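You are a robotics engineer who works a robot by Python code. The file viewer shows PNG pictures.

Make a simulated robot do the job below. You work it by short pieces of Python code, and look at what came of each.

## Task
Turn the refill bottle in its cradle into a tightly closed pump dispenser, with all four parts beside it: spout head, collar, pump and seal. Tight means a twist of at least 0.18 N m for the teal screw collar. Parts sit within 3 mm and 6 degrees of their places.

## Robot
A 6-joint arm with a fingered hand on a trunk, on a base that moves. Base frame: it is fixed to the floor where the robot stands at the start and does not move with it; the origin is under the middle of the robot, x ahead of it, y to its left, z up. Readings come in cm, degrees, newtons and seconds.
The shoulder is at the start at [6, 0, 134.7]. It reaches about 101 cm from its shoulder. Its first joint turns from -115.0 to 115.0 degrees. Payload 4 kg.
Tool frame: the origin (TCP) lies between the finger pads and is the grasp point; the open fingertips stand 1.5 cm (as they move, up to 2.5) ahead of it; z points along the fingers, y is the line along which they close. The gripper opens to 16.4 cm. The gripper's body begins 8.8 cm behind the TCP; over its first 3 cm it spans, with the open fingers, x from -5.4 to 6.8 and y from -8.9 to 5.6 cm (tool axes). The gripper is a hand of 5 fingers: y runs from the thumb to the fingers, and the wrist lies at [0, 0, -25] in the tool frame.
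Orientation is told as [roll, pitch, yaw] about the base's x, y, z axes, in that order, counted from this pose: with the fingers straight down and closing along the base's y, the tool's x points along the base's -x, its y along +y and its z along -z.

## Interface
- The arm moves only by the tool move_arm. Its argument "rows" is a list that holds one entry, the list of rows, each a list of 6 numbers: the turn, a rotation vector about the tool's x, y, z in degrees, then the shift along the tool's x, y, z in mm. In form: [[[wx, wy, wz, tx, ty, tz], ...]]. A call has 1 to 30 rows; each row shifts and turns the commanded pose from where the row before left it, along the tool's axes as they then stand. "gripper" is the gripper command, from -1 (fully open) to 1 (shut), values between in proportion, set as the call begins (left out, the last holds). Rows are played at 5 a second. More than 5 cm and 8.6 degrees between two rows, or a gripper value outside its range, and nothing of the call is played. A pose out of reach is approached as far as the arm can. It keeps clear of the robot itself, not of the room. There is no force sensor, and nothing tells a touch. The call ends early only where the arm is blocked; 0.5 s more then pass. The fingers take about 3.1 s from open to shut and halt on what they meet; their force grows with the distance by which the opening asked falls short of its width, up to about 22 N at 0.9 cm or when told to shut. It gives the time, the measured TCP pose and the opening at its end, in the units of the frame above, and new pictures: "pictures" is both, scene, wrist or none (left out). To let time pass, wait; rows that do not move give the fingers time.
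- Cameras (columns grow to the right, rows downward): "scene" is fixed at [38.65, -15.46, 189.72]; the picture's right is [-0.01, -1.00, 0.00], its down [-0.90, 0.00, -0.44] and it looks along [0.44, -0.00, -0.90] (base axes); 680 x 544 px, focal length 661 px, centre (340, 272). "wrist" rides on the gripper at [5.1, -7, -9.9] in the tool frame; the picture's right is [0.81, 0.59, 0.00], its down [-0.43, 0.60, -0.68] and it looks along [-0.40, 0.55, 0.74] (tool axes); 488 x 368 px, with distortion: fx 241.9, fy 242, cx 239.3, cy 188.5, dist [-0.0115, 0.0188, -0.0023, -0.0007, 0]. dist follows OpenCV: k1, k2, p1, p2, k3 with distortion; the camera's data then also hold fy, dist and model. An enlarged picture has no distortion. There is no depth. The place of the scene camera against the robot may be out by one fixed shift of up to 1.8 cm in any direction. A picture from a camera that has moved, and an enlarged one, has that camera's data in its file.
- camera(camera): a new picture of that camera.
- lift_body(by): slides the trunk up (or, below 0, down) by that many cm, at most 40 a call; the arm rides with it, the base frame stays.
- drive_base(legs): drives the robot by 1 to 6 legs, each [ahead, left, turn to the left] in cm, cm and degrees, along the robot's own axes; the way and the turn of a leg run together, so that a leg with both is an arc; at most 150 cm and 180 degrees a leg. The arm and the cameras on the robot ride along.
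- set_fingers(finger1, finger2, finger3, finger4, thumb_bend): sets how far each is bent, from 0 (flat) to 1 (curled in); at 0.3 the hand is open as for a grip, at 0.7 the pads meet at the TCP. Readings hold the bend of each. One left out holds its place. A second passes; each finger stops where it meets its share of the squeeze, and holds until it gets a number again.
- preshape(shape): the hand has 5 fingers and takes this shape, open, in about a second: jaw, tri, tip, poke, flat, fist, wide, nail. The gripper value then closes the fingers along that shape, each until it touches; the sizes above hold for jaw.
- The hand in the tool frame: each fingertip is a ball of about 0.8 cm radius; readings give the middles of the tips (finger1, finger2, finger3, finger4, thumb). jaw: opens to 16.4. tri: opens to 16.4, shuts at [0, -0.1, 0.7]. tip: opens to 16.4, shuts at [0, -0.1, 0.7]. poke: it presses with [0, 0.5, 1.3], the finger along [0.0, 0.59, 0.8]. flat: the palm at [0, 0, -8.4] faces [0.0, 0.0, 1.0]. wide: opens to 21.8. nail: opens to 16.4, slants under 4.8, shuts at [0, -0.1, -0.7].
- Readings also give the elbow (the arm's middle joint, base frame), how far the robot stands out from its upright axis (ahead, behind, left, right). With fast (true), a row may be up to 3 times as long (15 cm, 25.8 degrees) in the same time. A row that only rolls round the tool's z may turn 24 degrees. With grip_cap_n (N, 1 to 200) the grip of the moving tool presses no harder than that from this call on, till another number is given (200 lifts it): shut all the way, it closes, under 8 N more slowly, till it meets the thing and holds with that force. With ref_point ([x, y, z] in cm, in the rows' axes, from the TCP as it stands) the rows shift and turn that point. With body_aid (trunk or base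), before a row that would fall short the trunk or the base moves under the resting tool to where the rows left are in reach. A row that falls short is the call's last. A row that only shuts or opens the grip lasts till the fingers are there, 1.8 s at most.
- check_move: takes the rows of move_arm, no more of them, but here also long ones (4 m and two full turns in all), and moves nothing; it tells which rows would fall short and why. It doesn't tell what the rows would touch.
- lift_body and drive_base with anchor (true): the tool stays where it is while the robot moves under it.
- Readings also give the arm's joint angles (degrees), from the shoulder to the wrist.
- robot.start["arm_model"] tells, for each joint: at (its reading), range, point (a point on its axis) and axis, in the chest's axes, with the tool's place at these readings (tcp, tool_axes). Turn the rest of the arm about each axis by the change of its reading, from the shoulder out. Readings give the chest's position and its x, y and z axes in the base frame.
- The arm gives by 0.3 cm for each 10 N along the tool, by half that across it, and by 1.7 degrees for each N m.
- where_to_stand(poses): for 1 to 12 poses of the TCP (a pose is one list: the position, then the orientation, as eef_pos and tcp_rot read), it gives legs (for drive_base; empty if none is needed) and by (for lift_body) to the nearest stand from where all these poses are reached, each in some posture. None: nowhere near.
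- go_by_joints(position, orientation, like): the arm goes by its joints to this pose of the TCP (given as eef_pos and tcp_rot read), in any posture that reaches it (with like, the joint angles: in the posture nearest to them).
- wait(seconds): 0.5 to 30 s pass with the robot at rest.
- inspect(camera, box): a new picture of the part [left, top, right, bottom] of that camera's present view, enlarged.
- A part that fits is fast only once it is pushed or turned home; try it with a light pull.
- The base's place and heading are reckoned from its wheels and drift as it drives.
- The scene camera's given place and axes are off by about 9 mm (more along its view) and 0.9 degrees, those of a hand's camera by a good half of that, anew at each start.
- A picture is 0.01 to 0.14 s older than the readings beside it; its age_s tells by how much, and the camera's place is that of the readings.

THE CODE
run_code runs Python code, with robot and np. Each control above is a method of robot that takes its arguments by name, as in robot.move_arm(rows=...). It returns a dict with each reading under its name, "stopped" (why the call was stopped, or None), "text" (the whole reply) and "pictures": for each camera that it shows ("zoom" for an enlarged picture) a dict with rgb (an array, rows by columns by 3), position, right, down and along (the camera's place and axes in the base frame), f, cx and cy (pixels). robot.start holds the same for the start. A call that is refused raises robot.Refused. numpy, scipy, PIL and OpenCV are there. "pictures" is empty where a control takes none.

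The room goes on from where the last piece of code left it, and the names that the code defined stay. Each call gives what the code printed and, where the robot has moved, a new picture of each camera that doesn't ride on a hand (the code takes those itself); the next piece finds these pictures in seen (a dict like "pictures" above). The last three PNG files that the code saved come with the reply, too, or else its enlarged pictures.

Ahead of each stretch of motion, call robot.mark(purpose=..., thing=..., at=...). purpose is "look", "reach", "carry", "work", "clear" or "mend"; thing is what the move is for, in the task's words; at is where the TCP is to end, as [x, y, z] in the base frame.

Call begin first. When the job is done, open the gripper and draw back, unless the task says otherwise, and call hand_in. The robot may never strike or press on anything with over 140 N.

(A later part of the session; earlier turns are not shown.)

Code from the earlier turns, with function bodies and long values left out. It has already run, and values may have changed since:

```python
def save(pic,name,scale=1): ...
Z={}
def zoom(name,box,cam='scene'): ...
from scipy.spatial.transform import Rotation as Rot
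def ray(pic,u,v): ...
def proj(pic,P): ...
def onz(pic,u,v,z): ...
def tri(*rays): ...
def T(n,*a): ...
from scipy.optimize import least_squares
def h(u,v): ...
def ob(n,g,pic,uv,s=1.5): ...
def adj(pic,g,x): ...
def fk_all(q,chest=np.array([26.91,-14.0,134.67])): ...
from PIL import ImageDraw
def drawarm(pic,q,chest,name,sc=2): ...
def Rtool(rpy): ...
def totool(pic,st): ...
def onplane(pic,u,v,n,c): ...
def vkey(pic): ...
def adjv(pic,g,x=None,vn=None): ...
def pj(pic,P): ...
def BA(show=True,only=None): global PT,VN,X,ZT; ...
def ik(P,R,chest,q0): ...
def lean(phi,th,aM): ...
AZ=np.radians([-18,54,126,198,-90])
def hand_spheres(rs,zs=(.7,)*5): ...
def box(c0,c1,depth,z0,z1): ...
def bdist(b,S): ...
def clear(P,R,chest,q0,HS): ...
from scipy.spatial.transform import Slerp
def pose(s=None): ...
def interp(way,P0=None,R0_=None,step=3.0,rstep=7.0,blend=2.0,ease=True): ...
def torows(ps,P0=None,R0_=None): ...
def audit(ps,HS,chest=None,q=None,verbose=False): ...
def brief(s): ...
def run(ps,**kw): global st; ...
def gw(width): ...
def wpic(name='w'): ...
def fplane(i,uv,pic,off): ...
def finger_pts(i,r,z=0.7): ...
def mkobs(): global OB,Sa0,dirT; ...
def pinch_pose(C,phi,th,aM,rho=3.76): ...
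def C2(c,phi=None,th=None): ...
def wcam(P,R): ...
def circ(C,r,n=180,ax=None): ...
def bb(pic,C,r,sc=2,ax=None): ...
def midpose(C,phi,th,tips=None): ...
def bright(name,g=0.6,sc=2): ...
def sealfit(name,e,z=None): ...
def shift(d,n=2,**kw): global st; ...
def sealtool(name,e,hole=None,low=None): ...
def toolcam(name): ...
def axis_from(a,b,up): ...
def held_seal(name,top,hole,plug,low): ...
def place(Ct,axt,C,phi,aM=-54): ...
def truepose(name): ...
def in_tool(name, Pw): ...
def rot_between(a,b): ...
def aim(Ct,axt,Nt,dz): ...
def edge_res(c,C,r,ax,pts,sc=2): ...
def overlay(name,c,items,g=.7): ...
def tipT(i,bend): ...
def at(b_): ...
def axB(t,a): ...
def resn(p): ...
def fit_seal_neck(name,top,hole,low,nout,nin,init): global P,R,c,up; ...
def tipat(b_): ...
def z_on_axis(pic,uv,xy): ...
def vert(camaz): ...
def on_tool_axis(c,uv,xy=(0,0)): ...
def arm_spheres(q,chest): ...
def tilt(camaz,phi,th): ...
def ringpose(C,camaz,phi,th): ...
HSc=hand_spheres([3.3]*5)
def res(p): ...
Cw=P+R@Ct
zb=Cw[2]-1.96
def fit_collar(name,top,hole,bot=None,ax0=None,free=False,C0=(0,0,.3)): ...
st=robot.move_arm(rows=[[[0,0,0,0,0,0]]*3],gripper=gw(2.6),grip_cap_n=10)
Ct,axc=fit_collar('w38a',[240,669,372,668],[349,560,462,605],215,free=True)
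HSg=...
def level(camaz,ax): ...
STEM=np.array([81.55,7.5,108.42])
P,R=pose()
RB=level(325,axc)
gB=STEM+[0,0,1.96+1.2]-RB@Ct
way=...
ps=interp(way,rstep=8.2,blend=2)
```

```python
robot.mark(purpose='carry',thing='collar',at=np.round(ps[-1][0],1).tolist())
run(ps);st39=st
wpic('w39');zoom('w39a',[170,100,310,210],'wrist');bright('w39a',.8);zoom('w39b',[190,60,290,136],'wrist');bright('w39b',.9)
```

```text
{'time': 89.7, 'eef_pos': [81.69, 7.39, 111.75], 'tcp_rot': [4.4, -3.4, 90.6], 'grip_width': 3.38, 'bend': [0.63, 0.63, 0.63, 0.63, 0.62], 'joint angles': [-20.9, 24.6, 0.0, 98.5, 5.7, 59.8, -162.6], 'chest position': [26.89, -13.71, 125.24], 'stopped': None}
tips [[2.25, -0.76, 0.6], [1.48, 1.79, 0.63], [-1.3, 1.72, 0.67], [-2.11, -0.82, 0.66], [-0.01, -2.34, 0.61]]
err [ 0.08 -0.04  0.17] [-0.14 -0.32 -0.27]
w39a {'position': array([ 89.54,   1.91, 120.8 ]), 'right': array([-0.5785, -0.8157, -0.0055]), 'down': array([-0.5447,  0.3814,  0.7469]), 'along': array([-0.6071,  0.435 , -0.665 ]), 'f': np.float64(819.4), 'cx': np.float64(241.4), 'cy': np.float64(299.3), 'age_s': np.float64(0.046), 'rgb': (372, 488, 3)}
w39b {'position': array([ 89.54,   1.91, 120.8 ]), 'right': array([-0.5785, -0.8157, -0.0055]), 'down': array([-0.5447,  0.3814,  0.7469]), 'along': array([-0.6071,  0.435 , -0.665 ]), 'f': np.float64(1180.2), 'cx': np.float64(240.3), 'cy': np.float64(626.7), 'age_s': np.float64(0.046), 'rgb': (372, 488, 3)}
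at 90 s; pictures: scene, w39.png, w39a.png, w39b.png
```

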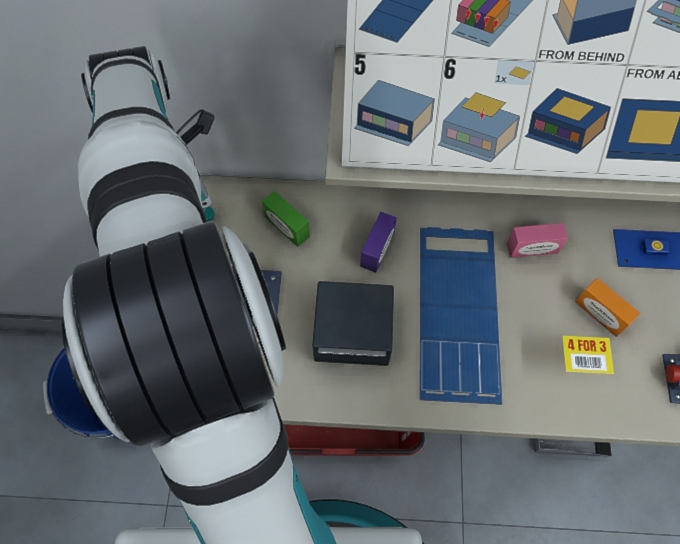

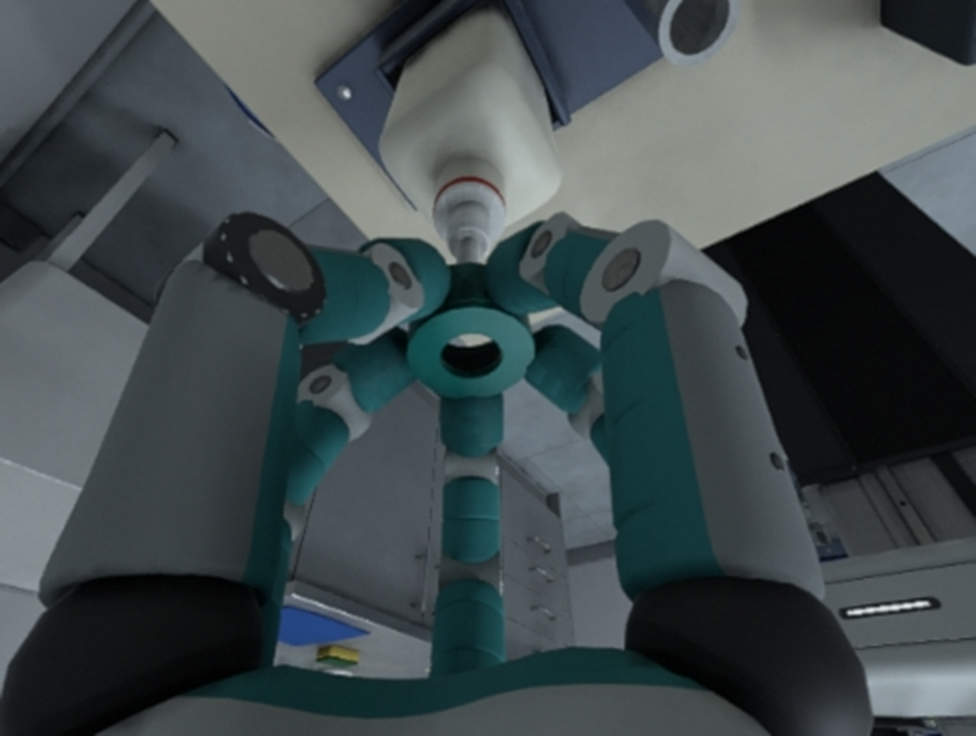

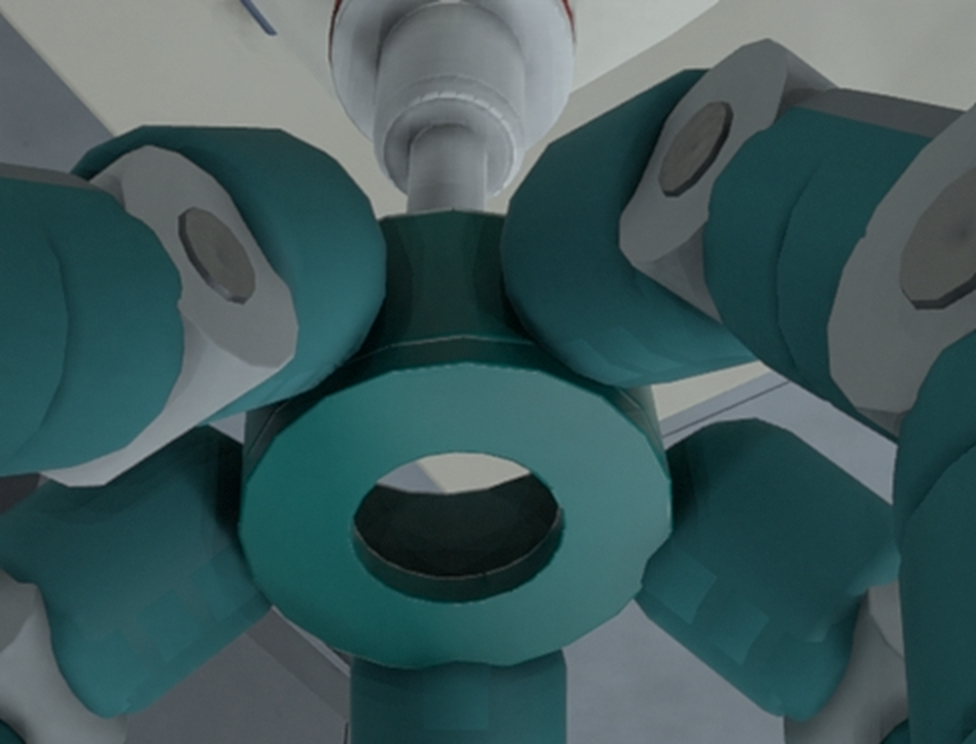

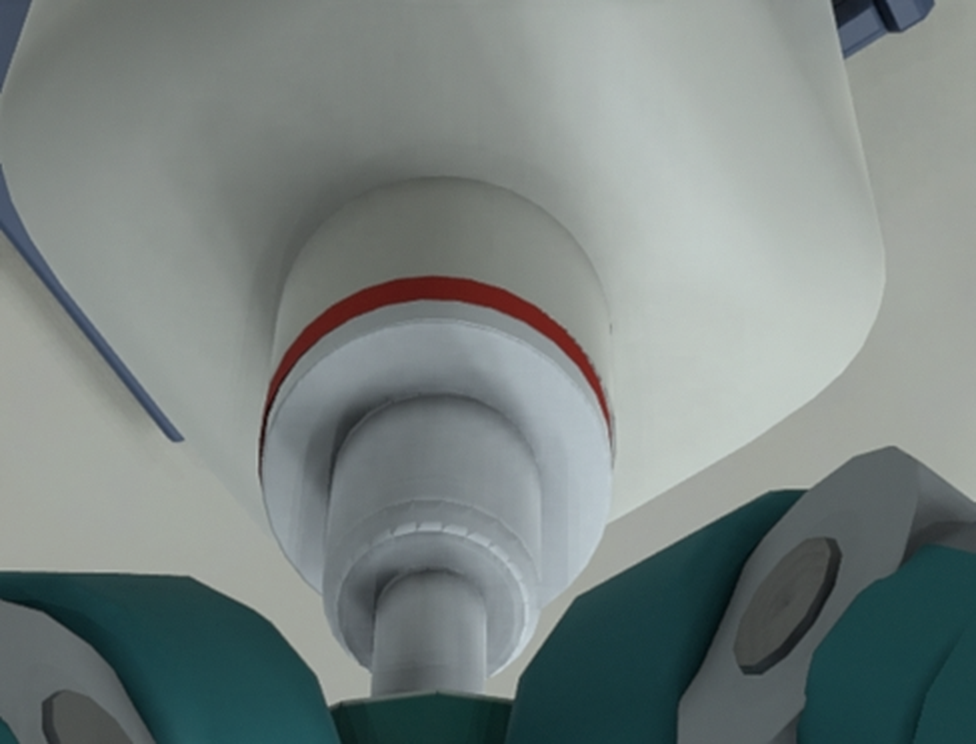

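```python
Ct,axc=fit_collar('w39a',[240,673,362,668],[351,565,451,603],210,ax0=np.array([0,0,-1.]),free=True)
def fit_flange(name,e,pts,rf=1.335):
    c=toolcam(name);P,R=truepose(name);up=R.T@np.array([0,0,1.])
    o=least_squares(lambda p:np.r_[bb(c,p,rf,ax=up)[:3]-e,edge_res(c,p,rf,up,pts)],[0,0,7.]);return o.x,P+R@o.x,np.round(o.fun,1)
for rf in(1.325,1.335,1.345,1.355):
    print(rf,fit_flange('w39b',[261,612,319],[(280,555),(585,565),(330,360),(550,362)],rf),'\n   ',fit_flange('w35a',[324,617,183],[(350,398),(590,395)],rf))
```

```text
collar in tool [ 0.02 -0.01 -0.04  2.55 -4.37] axis [ -0.5   5.  -57.1] [ 0.4  0.4 -0.4  1.6  1.4 -2.2  1.4 -1.5 -1.   0.1 -0.1]
1.325 (array([ 0.32482776, -0.73628601,  6.77427547]), array([ 81.96123168,   7.61648466, 104.98652003]), array([ 0.1, -0.2,  4. , -2.5,  2. ,  5.4, -0.7])) 
    (array([ 0.12746865, -0.09157468,  6.58774053]), array([ 81.73726452,   7.60863054, 104.94898223]), array([-0.9, -0.9, -0. , -1.1,  1.2]))
1.335 (array([ 0.28621268, -0.68989171,  6.90250285]), array([ 81.90470214,   7.66228222, 104.86489432]), array([ 0.1, -0.2,  4. , -2.5,  2. ,  5.4, -0.7])) 
    (array([ 0.0873641 , -0.04031467,  6.71456   ]), array([ 81.78554505,   7.56505489, 104.82213865]), array([-0.9, -0.9, -0. , -1.1,  1.2]))
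1.345 (array([ 0.24759764, -0.64349746,  7.0307301 ]), array([ 81.84817267,   7.70807974, 104.74326874]), array([ 0.1, -0.2,  4. , -2.5,  2. ,  5.4, -0.7])) 
    (array([0.04725954, 0.01094534, 6.84137948]), array([ 81.83382559,   7.52147923, 104.69529505]), array([-0.9, -0.9, -0. , -1.1,  1.2]))
1.355 (array([ 0.20898257, -0.59710318,  7.15895743]), array([ 81.79164316,   7.75387728, 104.62164308]), array([ 0.1, -0.2,  4. , -2.5,  2. ,  5.4, -0.7])) 
    (array([0.00715498, 0.06220535, 6.96819897]), array([ 81.88210613,   7.47790357, 104.56845145]), array([-0.9, -0.9, -0. , -1.1,  1.2]))
at 90 s; pictures: none, as the robot has not moved
```

```python
from scipy import ndimage as ndi
def autofit(name,model,p0,prior=None,rng=(6,4,3),show=True,thr=2.5):
    c=toolcam(name);img=ndi.gaussian_filter(np.asarray(Z[name]['rgb']).astype(float)**.8*3,(.7,.7,0));p=np.array(p0,float)
    for rg in rng:
        U=pj(c,model(p)[0]);U2=pj(c,model(p)[1]);t=U2-U;t/=np.linalg.norm(t,axis=1)[:,None];n=np.stack([t[:,1],-t[:,0]],1)
        s=np.arange(-rg,rg+.01,.25);S=U[:,None]+n[:,None]*s[None,:,None]
        V=np.stack([ndi.map_coordinates(img[...,k],[S[...,1],S[...,0]],order=1,mode='nearest') for k in range(3)],-1)
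        G=np.linalg.norm(np.gradient(V,axis=1),axis=2)*4;i=(G*np.exp(-(s/rg)**2*.7)).argmax(1);ok=(G[np.arange(len(i)),i]>thr)&(i>0)&(i<len(s)-1)&(U[:,0]>2)&(U[:,0]<img.shape[1]-3)&(U[:,1]>2)&(U[:,1]<img.shape[0]-3)
        E=U+n*s[i][:,None]
        f=lambda q:np.r_[((pj(c,model(q)[0])-E)*n).sum(1)[ok],prior(q) if prior else []]
        o=least_squares(f,p,loss='cauchy',f_scale=.6);p=o.x
    if show:
        im=bright(name,.8);d=ImageDraw.Draw(im)
        for (x,y),(a,b),k in zip((pj(c,model(p)[0])+.5)*2-.5,(E+.5)*2-.5,ok):
            d.ellipse([x-1,y-1,x+1,y+1],fill='yellow')
            if k: d.point((a,b),fill='red')
        im.save(name+'.png')
    print('autofit',np.round(p,3),'n',ok.sum(),'med',np.round(np.median(np.abs(o.fun)),2));return p
NEAR=np.array([np.cos(np.radians(-54)),np.sin(np.radians(-54)),0])
def arcs(items):
    A=[];Bq=[]
    for C,r,ax,a0,a1,n in items:
        e1=NEAR-ax*(NEAR@ax);e1/=np.linalg.norm(e1);e2=np.cross(ax,e1);t=np.radians(np.linspace(a0,a1,n))
        A.append(C+r*(np.outer(np.cos(t),e1)+np.outer(np.sin(t),e2)));Bq.append(C+r*(np.outer(np.cos(t+.01),e1)+np.outer(np.sin(t+.01),e2)))
    return np.concatenate(A),np.concatenate(Bq)
DZ=np.array([0,0,-1.])
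def colmodel(p):
    ax=axis_from(p[3],p[4],DZ);C=p[:3]
    return arcs([(C,1.755,ax,-180,177,120),(C,.858,ax,-180,174,60),(C-1.962*ax,1.755,ax,-13,13,20)])
pc=autofit('w39a',colmodel,np.r_[Ct,0,-4.4]);Ct=pc[:3];axc=axis_from(pc[3],pc[4],DZ)
upb=truepose('w39b')[1].T@np.array([0,0,1.])
def pumpmodel(p): return arcs([(p[:3],1.342,upb,-125,-50,30),(p[:3],1.342,upb,50,125,30),(p[:3],1.342,upb,-45,45,30)])
pf=autofit('w39b',pumpmodel,[.26,-.655,7.0],rng=(2.5,2,2))
P,R=pose();print('collar axis world',np.degrees(R@axc),'collar top - flange top',R@(Ct-pf))
```

```text
autofit [ 0.016 -0.019 -0.062  3.731 -4.368] n 198 med 0.27
autofit [ 0.257 -0.659  7.008] n 87 med 0.27
collar axis world [-1.26716819 -3.86068549 57.15151566] collar top - flange top [-0.09367524 -0.18129617  7.10031695]
at 90 s; pictures: w39a.png, w39b.png
```

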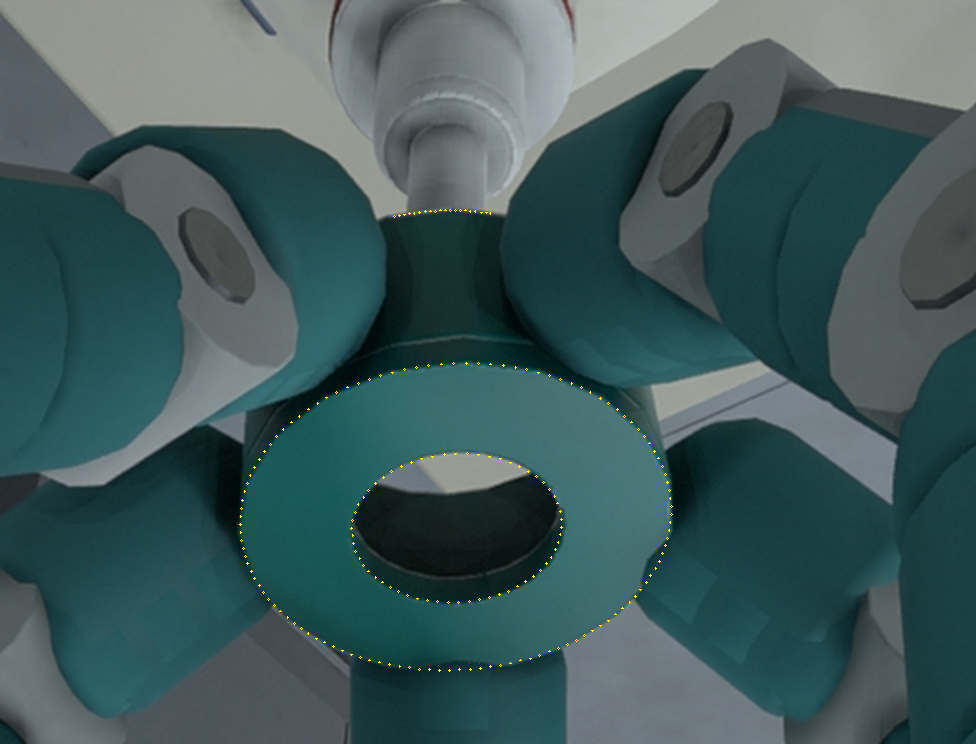

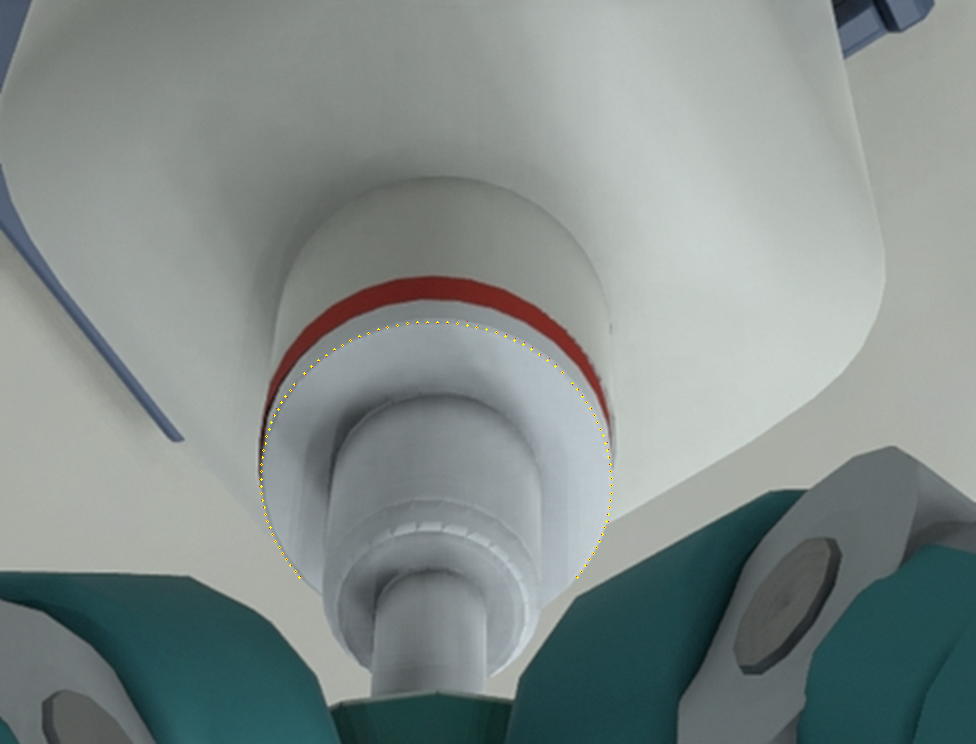

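```python
P,R=pose();Fw=P+R@pf;R2=rot_between(R@axc,np.array([0,0,1.]))@R
ps=interp([(Fw+[0,0,6.0]-R2@Ct,R2,.9),(Fw+[0,0,2.55]-R2@Ct,R2,1.0)],rstep=3)
robot.mark(purpose='carry',thing='collar',at=np.round(ps[-1][0],1).tolist())
run(ps);st40=st
zoom('w40a',[180,100,300,210],'wrist');bright('w40a',.8)
```

```text
{'time': 91.3, 'eef_pos': [81.63, 7.48, 107.3], 'tcp_rot': [6.0, 0.4, 90.9], 'grip_width': 3.38, 'bend': [0.63, 0.63, 0.63, 0.63, 0.62], 'joint angles': [-22.5, 30.3, 0.0, 97.2, 2.2, 58.2, -159.4], 'chest position': [26.91, -13.68, 125.24], 'stopped': None}
tips [[2.2, -0.76, 0.67], [1.48, 1.79, 0.63], [-1.44, 1.84, 0.59], [-2.11, -0.82, 0.66], [-0.01, -2.34, 0.61]]
err [-0.15 -0.09  0.1 ] [0.05 0.29 0.33]
w40a {'position': array([ 89.81,   2.73, 116.31]), 'right': array([-0.5725, -0.817 ,  0.0684]), 'down': array([-0.5263,  0.4303,  0.7334]), 'along': array([-0.6286,  0.3838, -0.6764]), 'f': np.float64(819.4), 'cx': np.float64(241.6), 'cy': np.float64(299.3), 'age_s': np.float64(0.047), 'rgb': (372, 488, 3)}
at 91 s; pictures: scene, w40a.png
```

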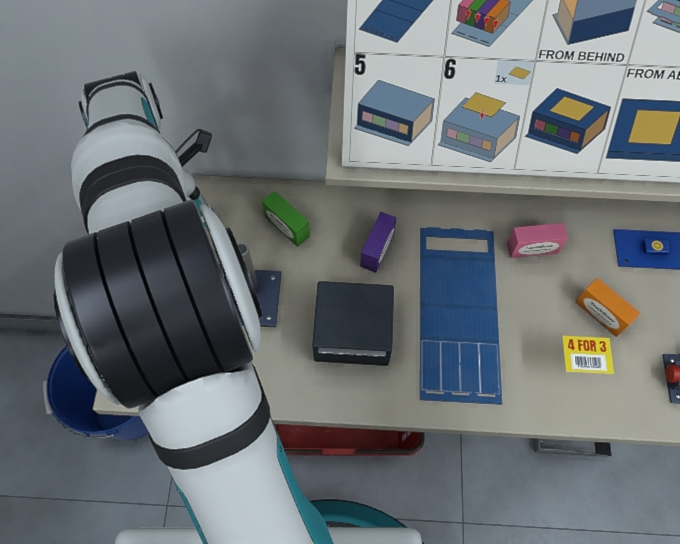

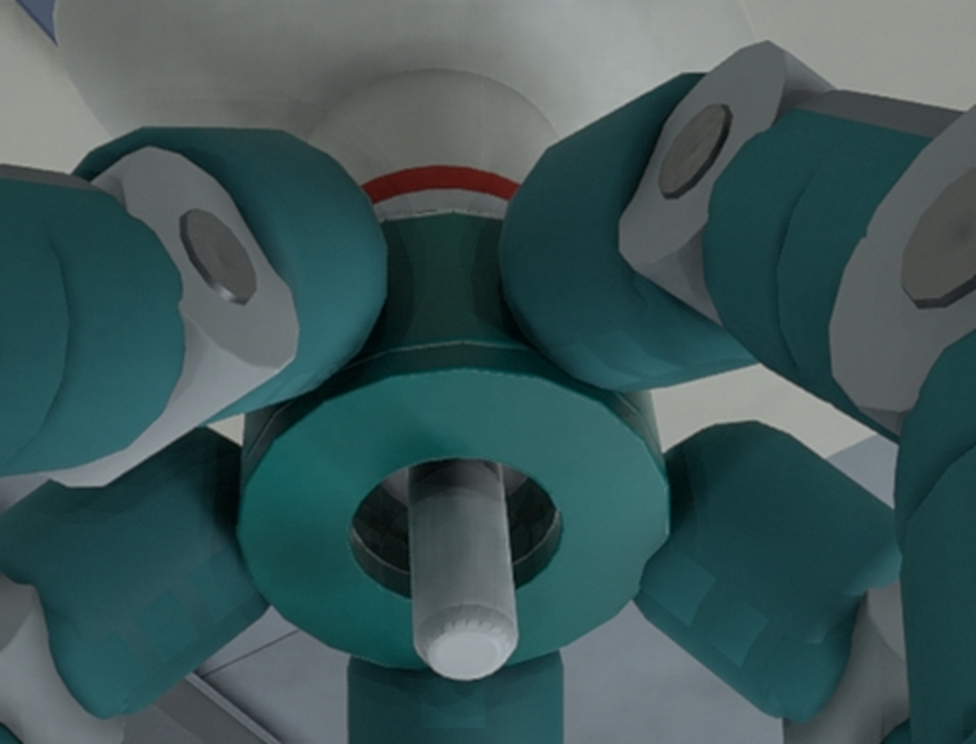

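```python
pc=autofit('w40a',colmodel,pc);Ct=pc[:3];axc=axis_from(pc[3],pc[4],DZ)
c=toolcam('w40a');P,R=pose();up=truepose('w40a')[1].T@np.array([0,0,1.])
# stem height over the flange, from w35a
c35=toolcam('w35a');f35=fit_flange('w35a',[324,617,183],[(350,398),(590,395)],1.342)[0];u35=truepose('w35a')[1].T@np.array([0,0,1.])
o=least_squares(lambda t:(pj(c35,f35+t[0]*u35)[0]+.5)*2-.5-[463,562],[3.8]);HST=o.x[0];print('stem height',HST,o.fun)
o=least_squares(lambda t:bb(c35,f35-t[0]*u35,1.373,ax=u35)[2]-145,[.6]);HSE=o.x[0];print('seal underside below the flange top',HSE)
def res(p): return np.r_[(pj(c,p+HST*up)[0]+.5)*2-.5-[466,656],bb(c,p-HSE*up,1.373,ax=up)[2]-166,(R@(Ct-p))[2]/.05-2.55/.05]
o=least_squares(res,Ct-2.55*up);pf=o.x;print(np.round(o.fun,1),'collar top - flange',R@(Ct-pf),'bottom',R@(Ct-1.96*axc-pf),'axis',np.degrees(R@axc))
```

```text
autofit [-0.028  0.009 -0.044  3.623 -5.007] n 195 med 0.26
stem height 3.871127659149681 [0.17107951 0.00462873]
seal underside below the flange top 0.7356871587068613
[ 0.   0.4 -0.4  0.9] collar top - flange [ 0.04326764 -0.01201298  2.59557311] bottom [ 0.04885331 -0.02595626  0.63563066] axis [-0.16328322  0.40759736 57.29409702]
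at 91 s; pictures: w40a.png
```

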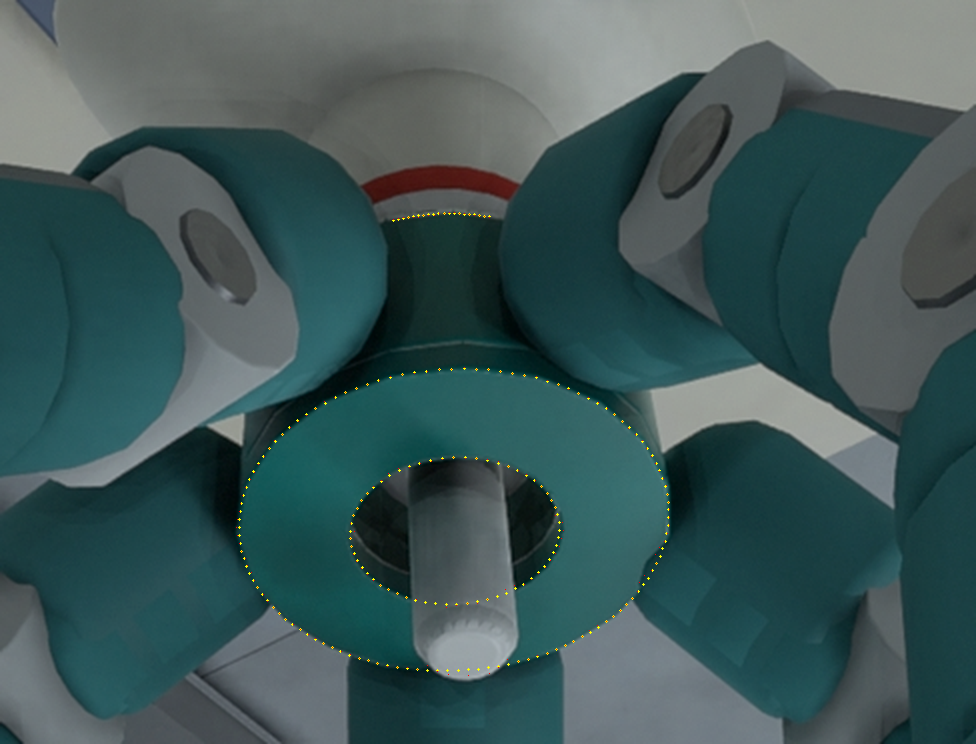

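```python
P,R=pose();d=np.array([-.04,.02,0])
ps=[(P+d+[0,0,dz],R) for dz in(-.3,-.65,-1.0,-1.3,-1.6,-1.85,-2.05)]
robot.mark(purpose='carry',thing='collar',at=np.round(ps[-1][0],1).tolist())
run(ps);st41=st
zoom('w41a',[180,110,310,240],'wrist');bright('w41a',.8)
```

```text
{'time': 93.2, 'eef_pos': [81.69, 7.64, 105.31], 'tcp_rot': [5.9, 0.3, 90.9], 'grip_width': 3.4, 'bend': [0.64, 0.64, 0.63, 0.64, 0.62], 'joint angles': [-22.6, 31.8, 0.0, 97.7, 2.2, 56.0, -159.5], 'chest position': [26.85, -13.71, 125.24], 'stopped': None}
tips [[2.2, -0.76, 0.67], [1.31, 1.85, 0.5], [-1.31, 1.81, 0.49], [-2.01, -0.82, 0.47], [0.03, -2.1, 0.58]]
err [0.1  0.14 0.06] [ 0.1 -0.1  0. ]
w41a {'position': array([ 89.71,   2.73, 114.64]), 'right': array([-0.5705, -0.8187,  0.0659]), 'down': array([-0.5301,  0.4283,  0.7317]), 'along': array([-0.6273,  0.3825, -0.6783]), 'f': np.float64(692.8), 'cx': np.float64(227.4), 'cy': np.float64(224.4), 'age_s': np.float64(0.041), 'rgb': (372, 488, 3)}
at 93 s; pictures: scene, w41a.png
```

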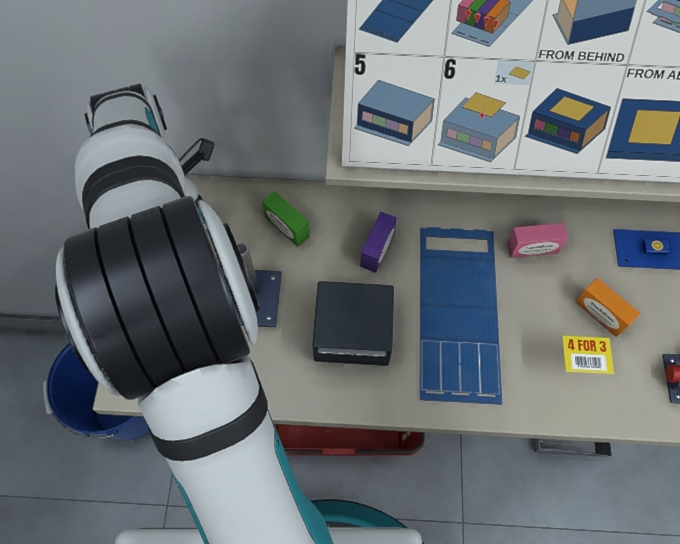

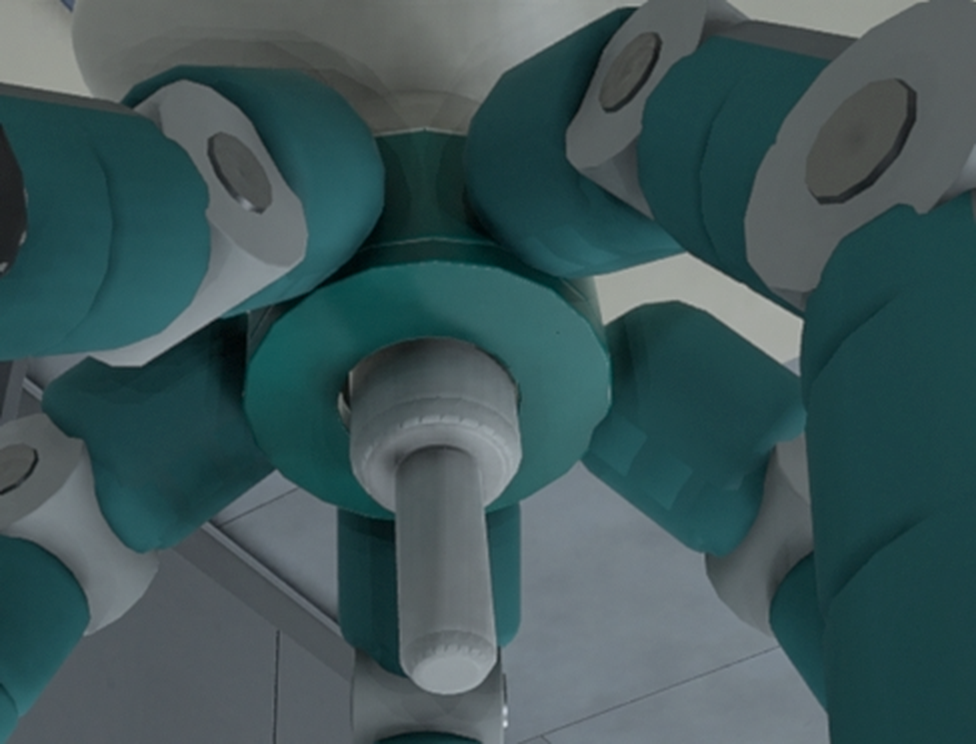

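```python
def colmodel2(p):
    ax=axis_from(p[3],p[4],DZ);C=p[:3]
    return arcs([(C,1.755,ax,-150,150,110),(C,.858,ax,-80,80,30),(C-1.962*ax,1.755,ax,-13,13,20)])
def collar_height(name,stem_uv,p0):
    p=autofit(name,colmodel2,p0,rng=(9,5,3));C=p[:3];ax=axis_from(p[3],p[4],DZ);c=toolcam(name);P,R=truepose(name)
    o=least_squares(lambda t:(pj(c,C+t[0]*ax)[0]+.5)*2-.5-stem_uv,[3.2])
    print('collar top above flange top',round(HST-o.x[0],3),np.round(o.fun,1),'axis world',np.round(np.degrees(R@ax),1),'top world',np.round(P+R@C,2),np.round(pose()[0]+pose()[1]@C,2));return p
pc=collar_height('w41a',[449,673],pc+[0,0,-.15,0,0])
```

```text
autofit [-0.052  0.003 -0.159  3.656 -4.043] n 159 med 0.26
collar top above flange top 0.777 [-3.9  0.2] axis world [ 0.5 -0.2 57.3] top world [ 81.66   7.68 105.63] [ 81.7    7.69 105.47]
at 93 s; pictures: w41a.png
```

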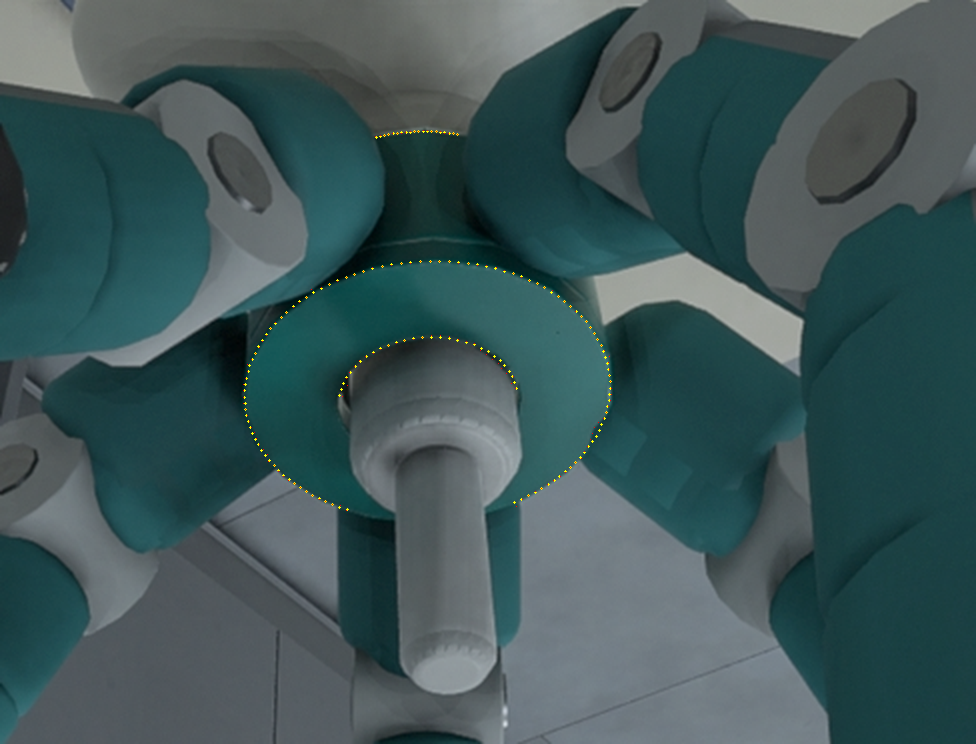

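```python
def screw_rows(Cc_,up,deg,drop,step=8.4):
    n=int(np.ceil(abs(deg)/step));rv=-up*deg/n;Rr=Rot.from_rotvec(np.radians(rv)).as_matrix()
    t=(np.eye(3)-Rr)@Cc_-up*drop/n
    return [[round(float(x),4) for x in np.r_[rv,10*t]]]*n
P,R=pose();up=R.T@np.array([0,0,1.]);up=up+axis_from(pc[3],pc[4],DZ);up/=np.linalg.norm(up)
Cs_=pc[:3].copy();print(np.degrees(up),Cs_)
rows=screw_rows(Cs_,up,160,0.13);print(robot.check_move(rows=[rows])['text'][:200])
robot.mark(purpose='work',thing='collar',at=np.round(P+[0,0,-.3],1).tolist())
st=robot.move_arm(rows=[rows]);brief(st);st42=st
zoom('w42a',[180,110,310,240],'wrist');bright('w42a',.8)
```

```text
[  0.44031116   5.64268817 -57.01554653] [-0.05230679  0.00320215 -0.15864567]
every row is in reach
fingertips at the last pose, as now bent (base frame): [[80.1, 9.4, 104.2], [82.8, 9.6, 104.5], [83.8, 7.1, 104.5], [81.6, 5.6, 104.3], [79.6, 7.0, 104.1]]
{'time': 97.7, 'eef_pos': [81.64, 7.57, 105.32], 'tcp_rot': [5.7, 0.2, -68.8], 'grip_width': 3.39, 'bend': [0.64, 0.64, 0.63, 0.64, 0.62], 'joint angles': [-23.5, 25.6, 0.0, 108.1, 0.0, 40.6, 2.5], 'chest position': [26.82, -13.7, 125.08], 'stopped': None}
tips [[2.12, -0.69, 0.44], [1.31, 1.85, 0.5], [-1.3, 1.8, 0.54], [-2.04, -0.75, 0.48], [0.03, -2.1, 0.58]]
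w42a {'position': array([ 72.48,   9.62, 114.37]), 'right': array([0.2555, 0.9648, 0.0608]), 'down': array([ 0.6462, -0.2173,  0.7316]), 'along': array([ 0.7191, -0.1476, -0.679 ]), 'f': np.float64(692.8), 'cx': np.float64(227.4), 'cy': np.float64(224.4), 'age_s': np.float64(0.02), 'rgb': (372, 488, 3)}
at 98 s; pictures: scene, w42a.png
```

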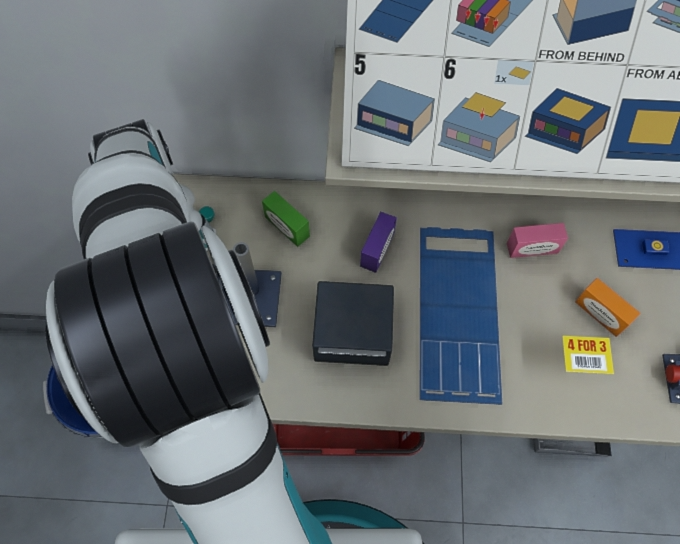

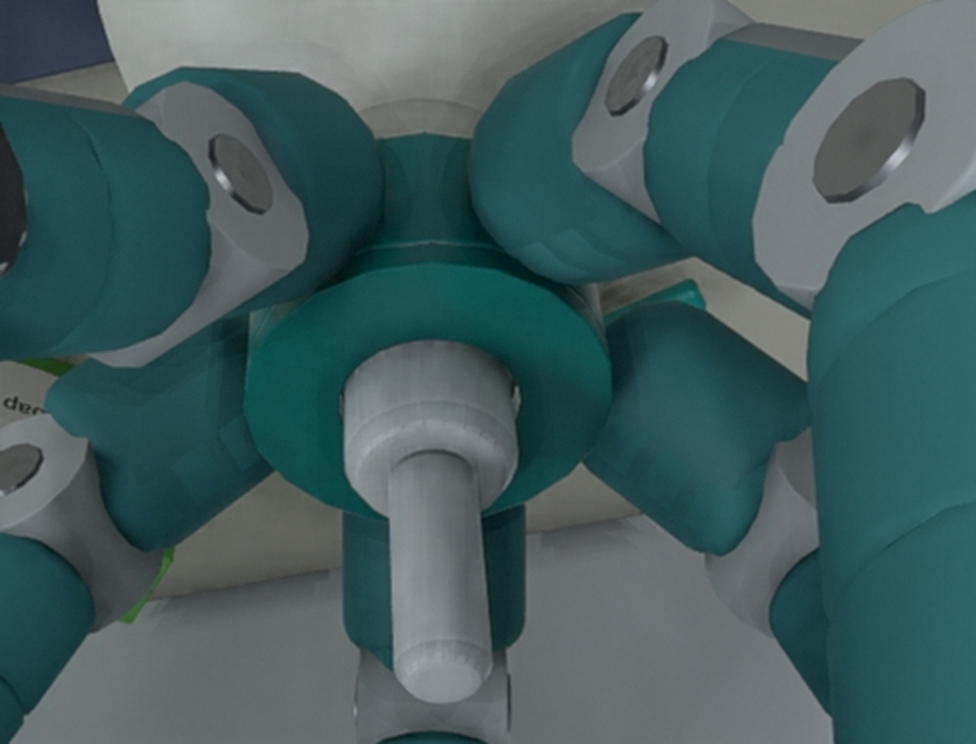

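```python
pc=collar_height('w42a',[444,681],pc)
for nm,v in[('w41a',91),('w42a',100)]:
    c=toolcam(nm);ax=axis_from(pc[3],pc[4],DZ)
    o=least_squares(lambda t:bb(c,pc[:3]-t[0]*ax,1.40,ax=ax)[2]-v,[3.]);print(nm,'neck base below the collar top',o.x)
```

```text
autofit [-0.041 -0.004 -0.209  3.601 -3.95 ] n 160 med 0.26
collar top above flange top 0.739 [ 1.5 -0.1] axis world [-0.5  0.2 57.3] top world [ 81.71   7.69 105.4 ] [ 81.63   7.52 105.53]
w41a neck base below the collar top [3.25582056]
w42a neck base below the collar top [3.0871355]
at 98 s; pictures: w42a.png
```

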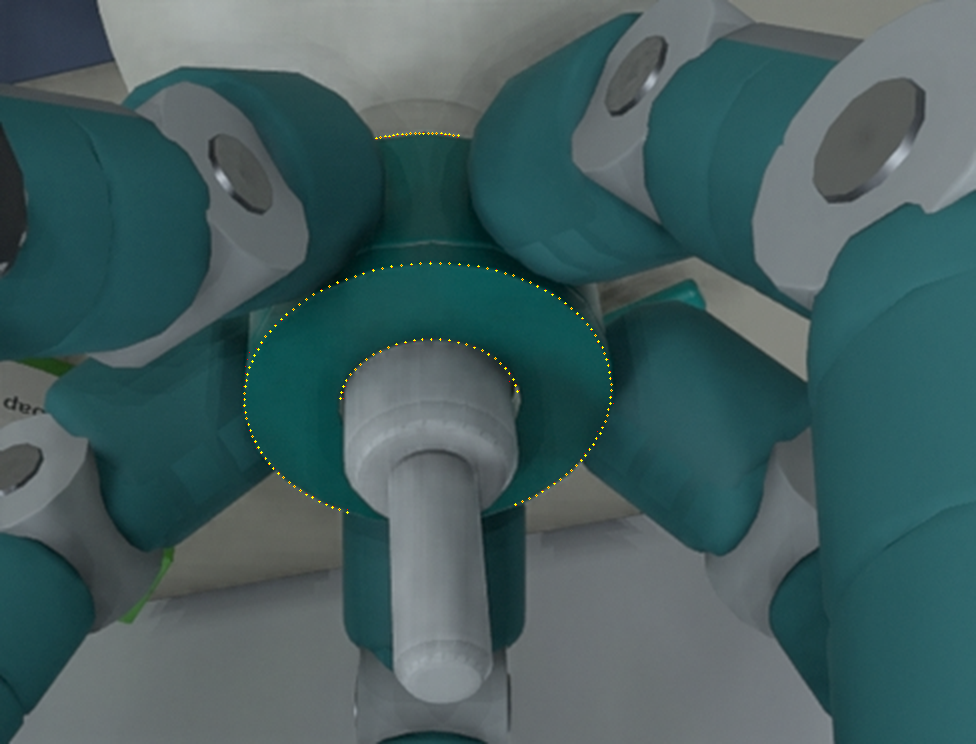

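```python
rows=screw_rows(pc[:3],up,165,0.08);print(robot.check_move(rows=[rows])['text'][:100])
robot.mark(purpose='work',thing='collar',at=np.round(pose()[0]+[0,0,-.1],1).tolist())
st=robot.move_arm(rows=[rows]);brief(st);st43=st
zoom('w43a',[180,110,310,240],'wrist');bright('w43a',.8)
```

```text
every row is in reach
fingertips at the last pose, as now bent (base frame): [[83.4, 6.3, 104.3], [8
{'time': 102.0, 'eef_pos': [81.75, 7.61, 105.01], 'tcp_rot': [5.8, 0.4, 125.8], 'grip_width': 3.24, 'bend': [0.64, 0.64, 0.63, 0.64, 0.62], 'joint angles': [-24.1, 32.3, 0.0, 97.5, -1.7, 55.9, 169.3], 'chest position': [26.85, -13.68, 125.08], 'stopped': None}
tips [[2.13, -0.65, 0.61], [1.31, 1.85, 0.5], [-1.3, 1.92, 0.65], [-2.04, -0.75, 0.48], [0.03, -2.1, 0.58]]
w43a {'position': array([ 91.21,   8.21, 114.2 ]), 'right': array([ 0.0008, -0.998 ,  0.0634]), 'down': array([-0.6794,  0.046 ,  0.7324]), 'along': array([-0.7338, -0.0437, -0.6779]), 'f': np.float64(692.8), 'cx': np.float64(227.4), 'cy': np.float64(224.4), 'age_s': np.float64(0.036), 'rgb': (372, 488, 3)}
at 102 s; pictures: scene, w43a.png
```

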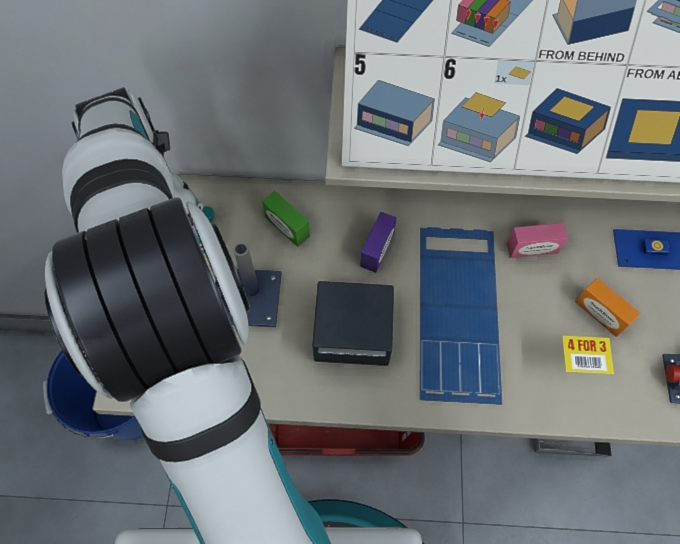

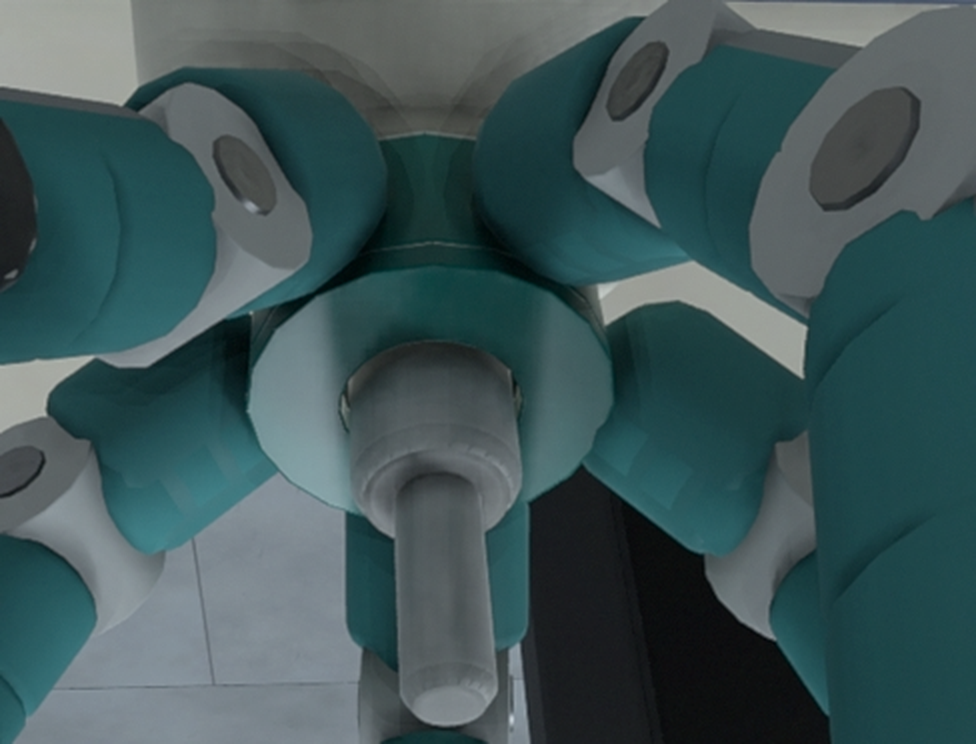

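```python
pc=collar_height('w43a',[449,705],pc)
P,R=pose();Cw=P+R@pc[:3]
R2=rot_between(R[:,2],np.array([0,0,-1.]))@R
g=Cw-[0,0,.2]
sl=Slerp([0,1],Rot.from_matrix([R,R2]))
ps=[(P,R),(P,R)]+[(P+(g-P)*t,sl(t).as_matrix()) for t in(.5,1)]
rows=torows(ps)+[[0,0,-a,0,0,0] for a in [12]+[23.6]*13+[12]]
print(robot.check_move(rows=[rows])['text'][:100])
robot.mark(purpose='reach',thing='collar',at=np.round(g,1).tolist())
st=robot.move_arm(rows=[rows],gripper=gw(4.9));brief(st);st44=st
zoom('w44a',[180,110,310,240],'wrist');bright('w44a',.8)
```

```text
autofit [-0.073  0.073 -0.118  3.37  -4.315] n 160 med 0.27
collar top above flange top 0.496 [-1.   0.1] axis world [ 0.3  0.3 57.3] top world [ 81.7    7.66 105.16] [ 81.66   7.63 105.13]
every row is in reach
fingertips at the last pose, as now bent (base frame): [[82.5, 5.6, 104.2], [7
{'time': 107.1, 'eef_pos': [81.55, 7.54, 104.83], 'tcp_rot': [0.2, 0.2, 96.6], 'grip_width': 4.93, 'bend': [0.58, 0.58, 0.58, 0.58, 0.58], 'joint angles': [-23.4, 28.9, 0.0, 103.1, 0.0, 47.9, -163.0], 'chest position': [26.93, -13.68, 125.04], 'stopped': None}
tips [[3.06, -1.0, 0.72], [1.91, 2.61, 0.68], [-1.9, 2.57, 0.59], [-2.97, -1.03, 0.54], [-0.01, -3.23, 0.68]]
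w44a {'position': array([ 89.2 ,   3.34, 114.56]), 'right': array([-0.4917, -0.8708,  0.0019]), 'down': array([-0.6397,  0.3627,  0.6778]), 'along': array([-0.5908,  0.332 , -0.7353]), 'f': np.float64(692.8), 'cx': np.float64(227.4), 'cy': np.float64(224.4), 'age_s': np.float64(0.035), 'rgb': (372, 488, 3)}
at 107 s; pictures: scene, w43a.png, w44a.png
```

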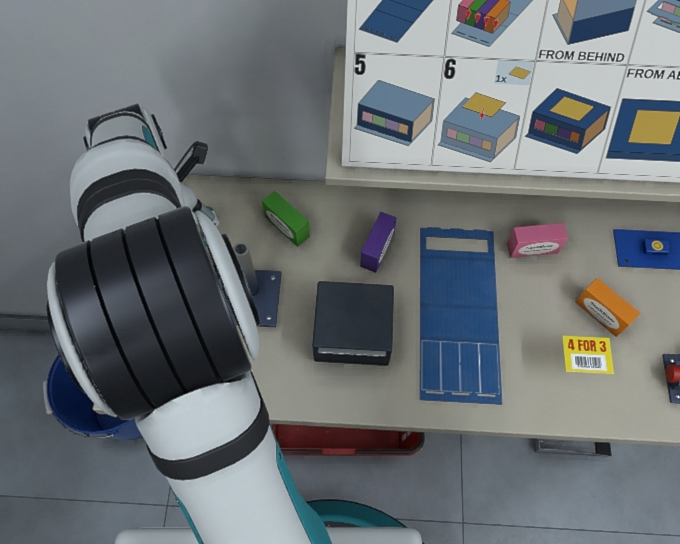

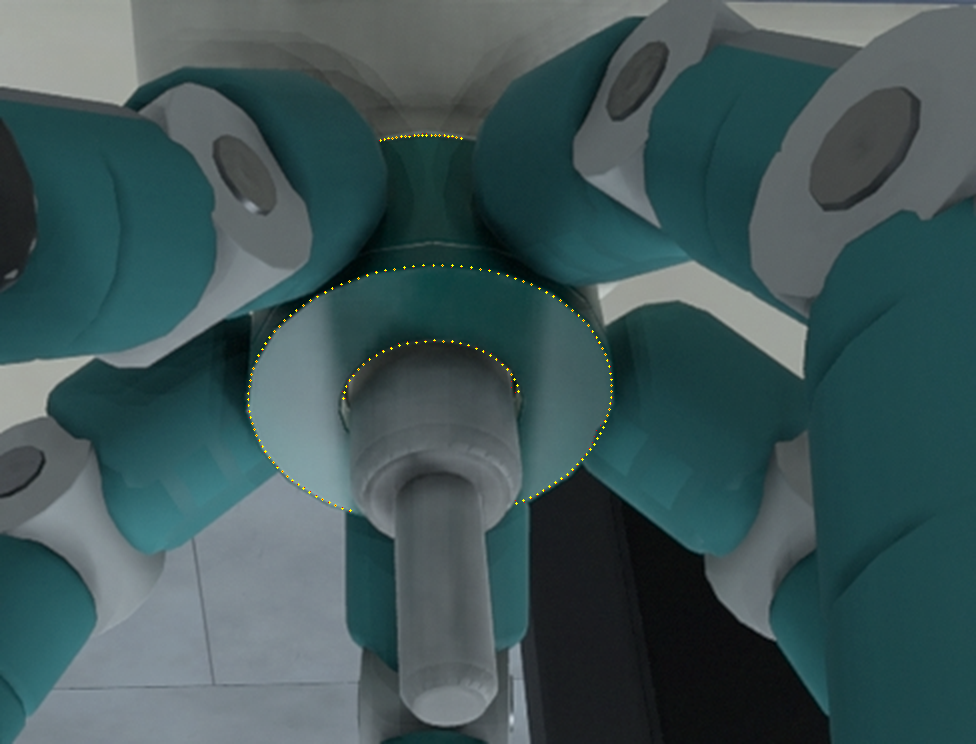

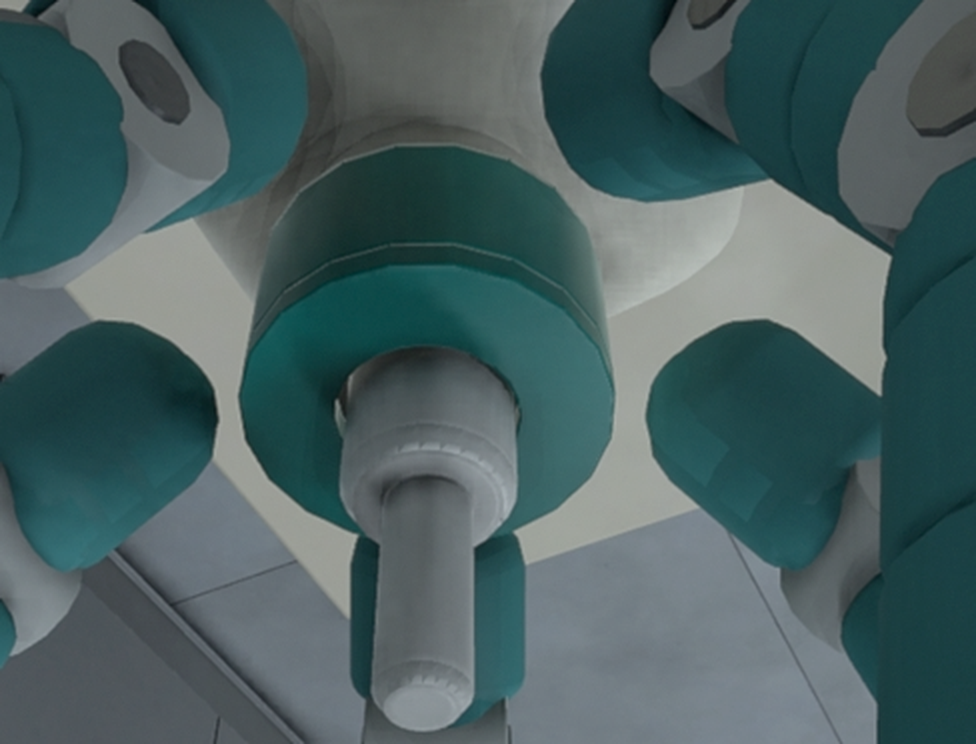

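```python
pc=collar_height('w44a',[421,708],np.array([-.05,0,-.3,0,0]))
P,R=pose();d=R@np.array([pc[0]+.02,pc[1]-.02,pc[2]+.2])
print(d)
rows=torows([(P+d,vert(96.6+234))])+[[0]*6]*2
st=robot.move_arm(rows=[rows],gripper=1,grip_cap_n=17);brief(st);st45=st
zoom('w45a',[180,110,310,240],'wrist');bright('w45a',.8)
robot.mark(purpose='work',thing='collar',at=np.round(pose()[0]+[0,0,-.2],1).tolist())
a=[8]+[15]*12+[12];rows=[[0,0,x,0,0,3.0*x/360] for x in a]
st=robot.move_arm(rows=[rows]);brief(st);st46=st
zoom('w46a',[180,110,310,240],'wrist');bright('w46a',.8)
```

```text
autofit [-0.003 -0.086 -0.479 -0.199 -0.078] n 159 med 0.26
collar top above flange top 0.537 [-6.2 -0.2] axis world [ 0.1  0.3 57.3] top world [ 81.74   7.61 105.14] [ 81.64   7.56 105.31]
[ 0.10840946 -0.00334036  0.27872429]
{'time': 108.2, 'eef_pos': [81.67, 7.43, 105.04], 'tcp_rot': [-0.3, -0.3, 96.5], 'grip_width': 2.81, 'bend': [0.63, 0.62, 0.62, 0.61, 0.63], 'joint angles': [-23.2, 28.4, 0.0, 103.5, 0.3, 47.6, -163.4], 'chest position': [26.92, -13.69, 125.05], 'stopped': None}
tips [[2.08, -0.7, 0.78], [1.36, 1.85, 0.72], [-1.49, 1.99, 0.69], [-2.37, -0.79, 0.67], [-0.01, -2.31, 0.67]]
w45a {'position': array([ 89.12,   3.16, 115.  ]), 'right': array([-0.4898, -0.8718, -0.0079]), 'down': array([-0.6453,  0.3565,  0.6756]), 'along': array([-0.5862,  0.336 , -0.7371]), 'f': np.float64(692.8), 'cx': np.float64(227.4), 'cy': np.float64(224.4), 'age_s': np.float64(0.039), 'rgb': (372, 488, 3)}
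{'time': 111.6, 'eef_pos': [81.68, 7.63, 104.96], 'tcp_rot': [-0.2, 0.1, -103.6], 'grip_width': 3.01, 'bend': [0.64, 0.64, 0.63, 0.63, 0.62], 'joint angles': [-23.3, 28.8, 0.0, 103.1, 0.4, 48.0, 36.7], 'chest position': [26.93, -13.68, 125.04], 'stopped': None}
tips [[1.98, -0.61, 0.62], [1.3, 1.65, 0.57], [-1.45, 1.86, 0.62], [-2.19, -0.8, 0.62], [0.02, -2.19, 0.63]]
w46a {'position': array([ 76.15,  14.15, 115.04]), 'right': array([0.7612, 0.6486, 0.0001]), 'down': array([ 0.4791, -0.5623,  0.674 ]), 'along': array([ 0.4372, -0.5129, -0.7388]), 'f': np.float64(692.8), 'cx': np.float64(227.4), 'cy': np.float64(224.4), 'age_s': np.float64(0.041), 'rgb': (372, 488, 3)}
at 112 s; pictures: scene, w44a.png, w45a.png, w46a.png
```

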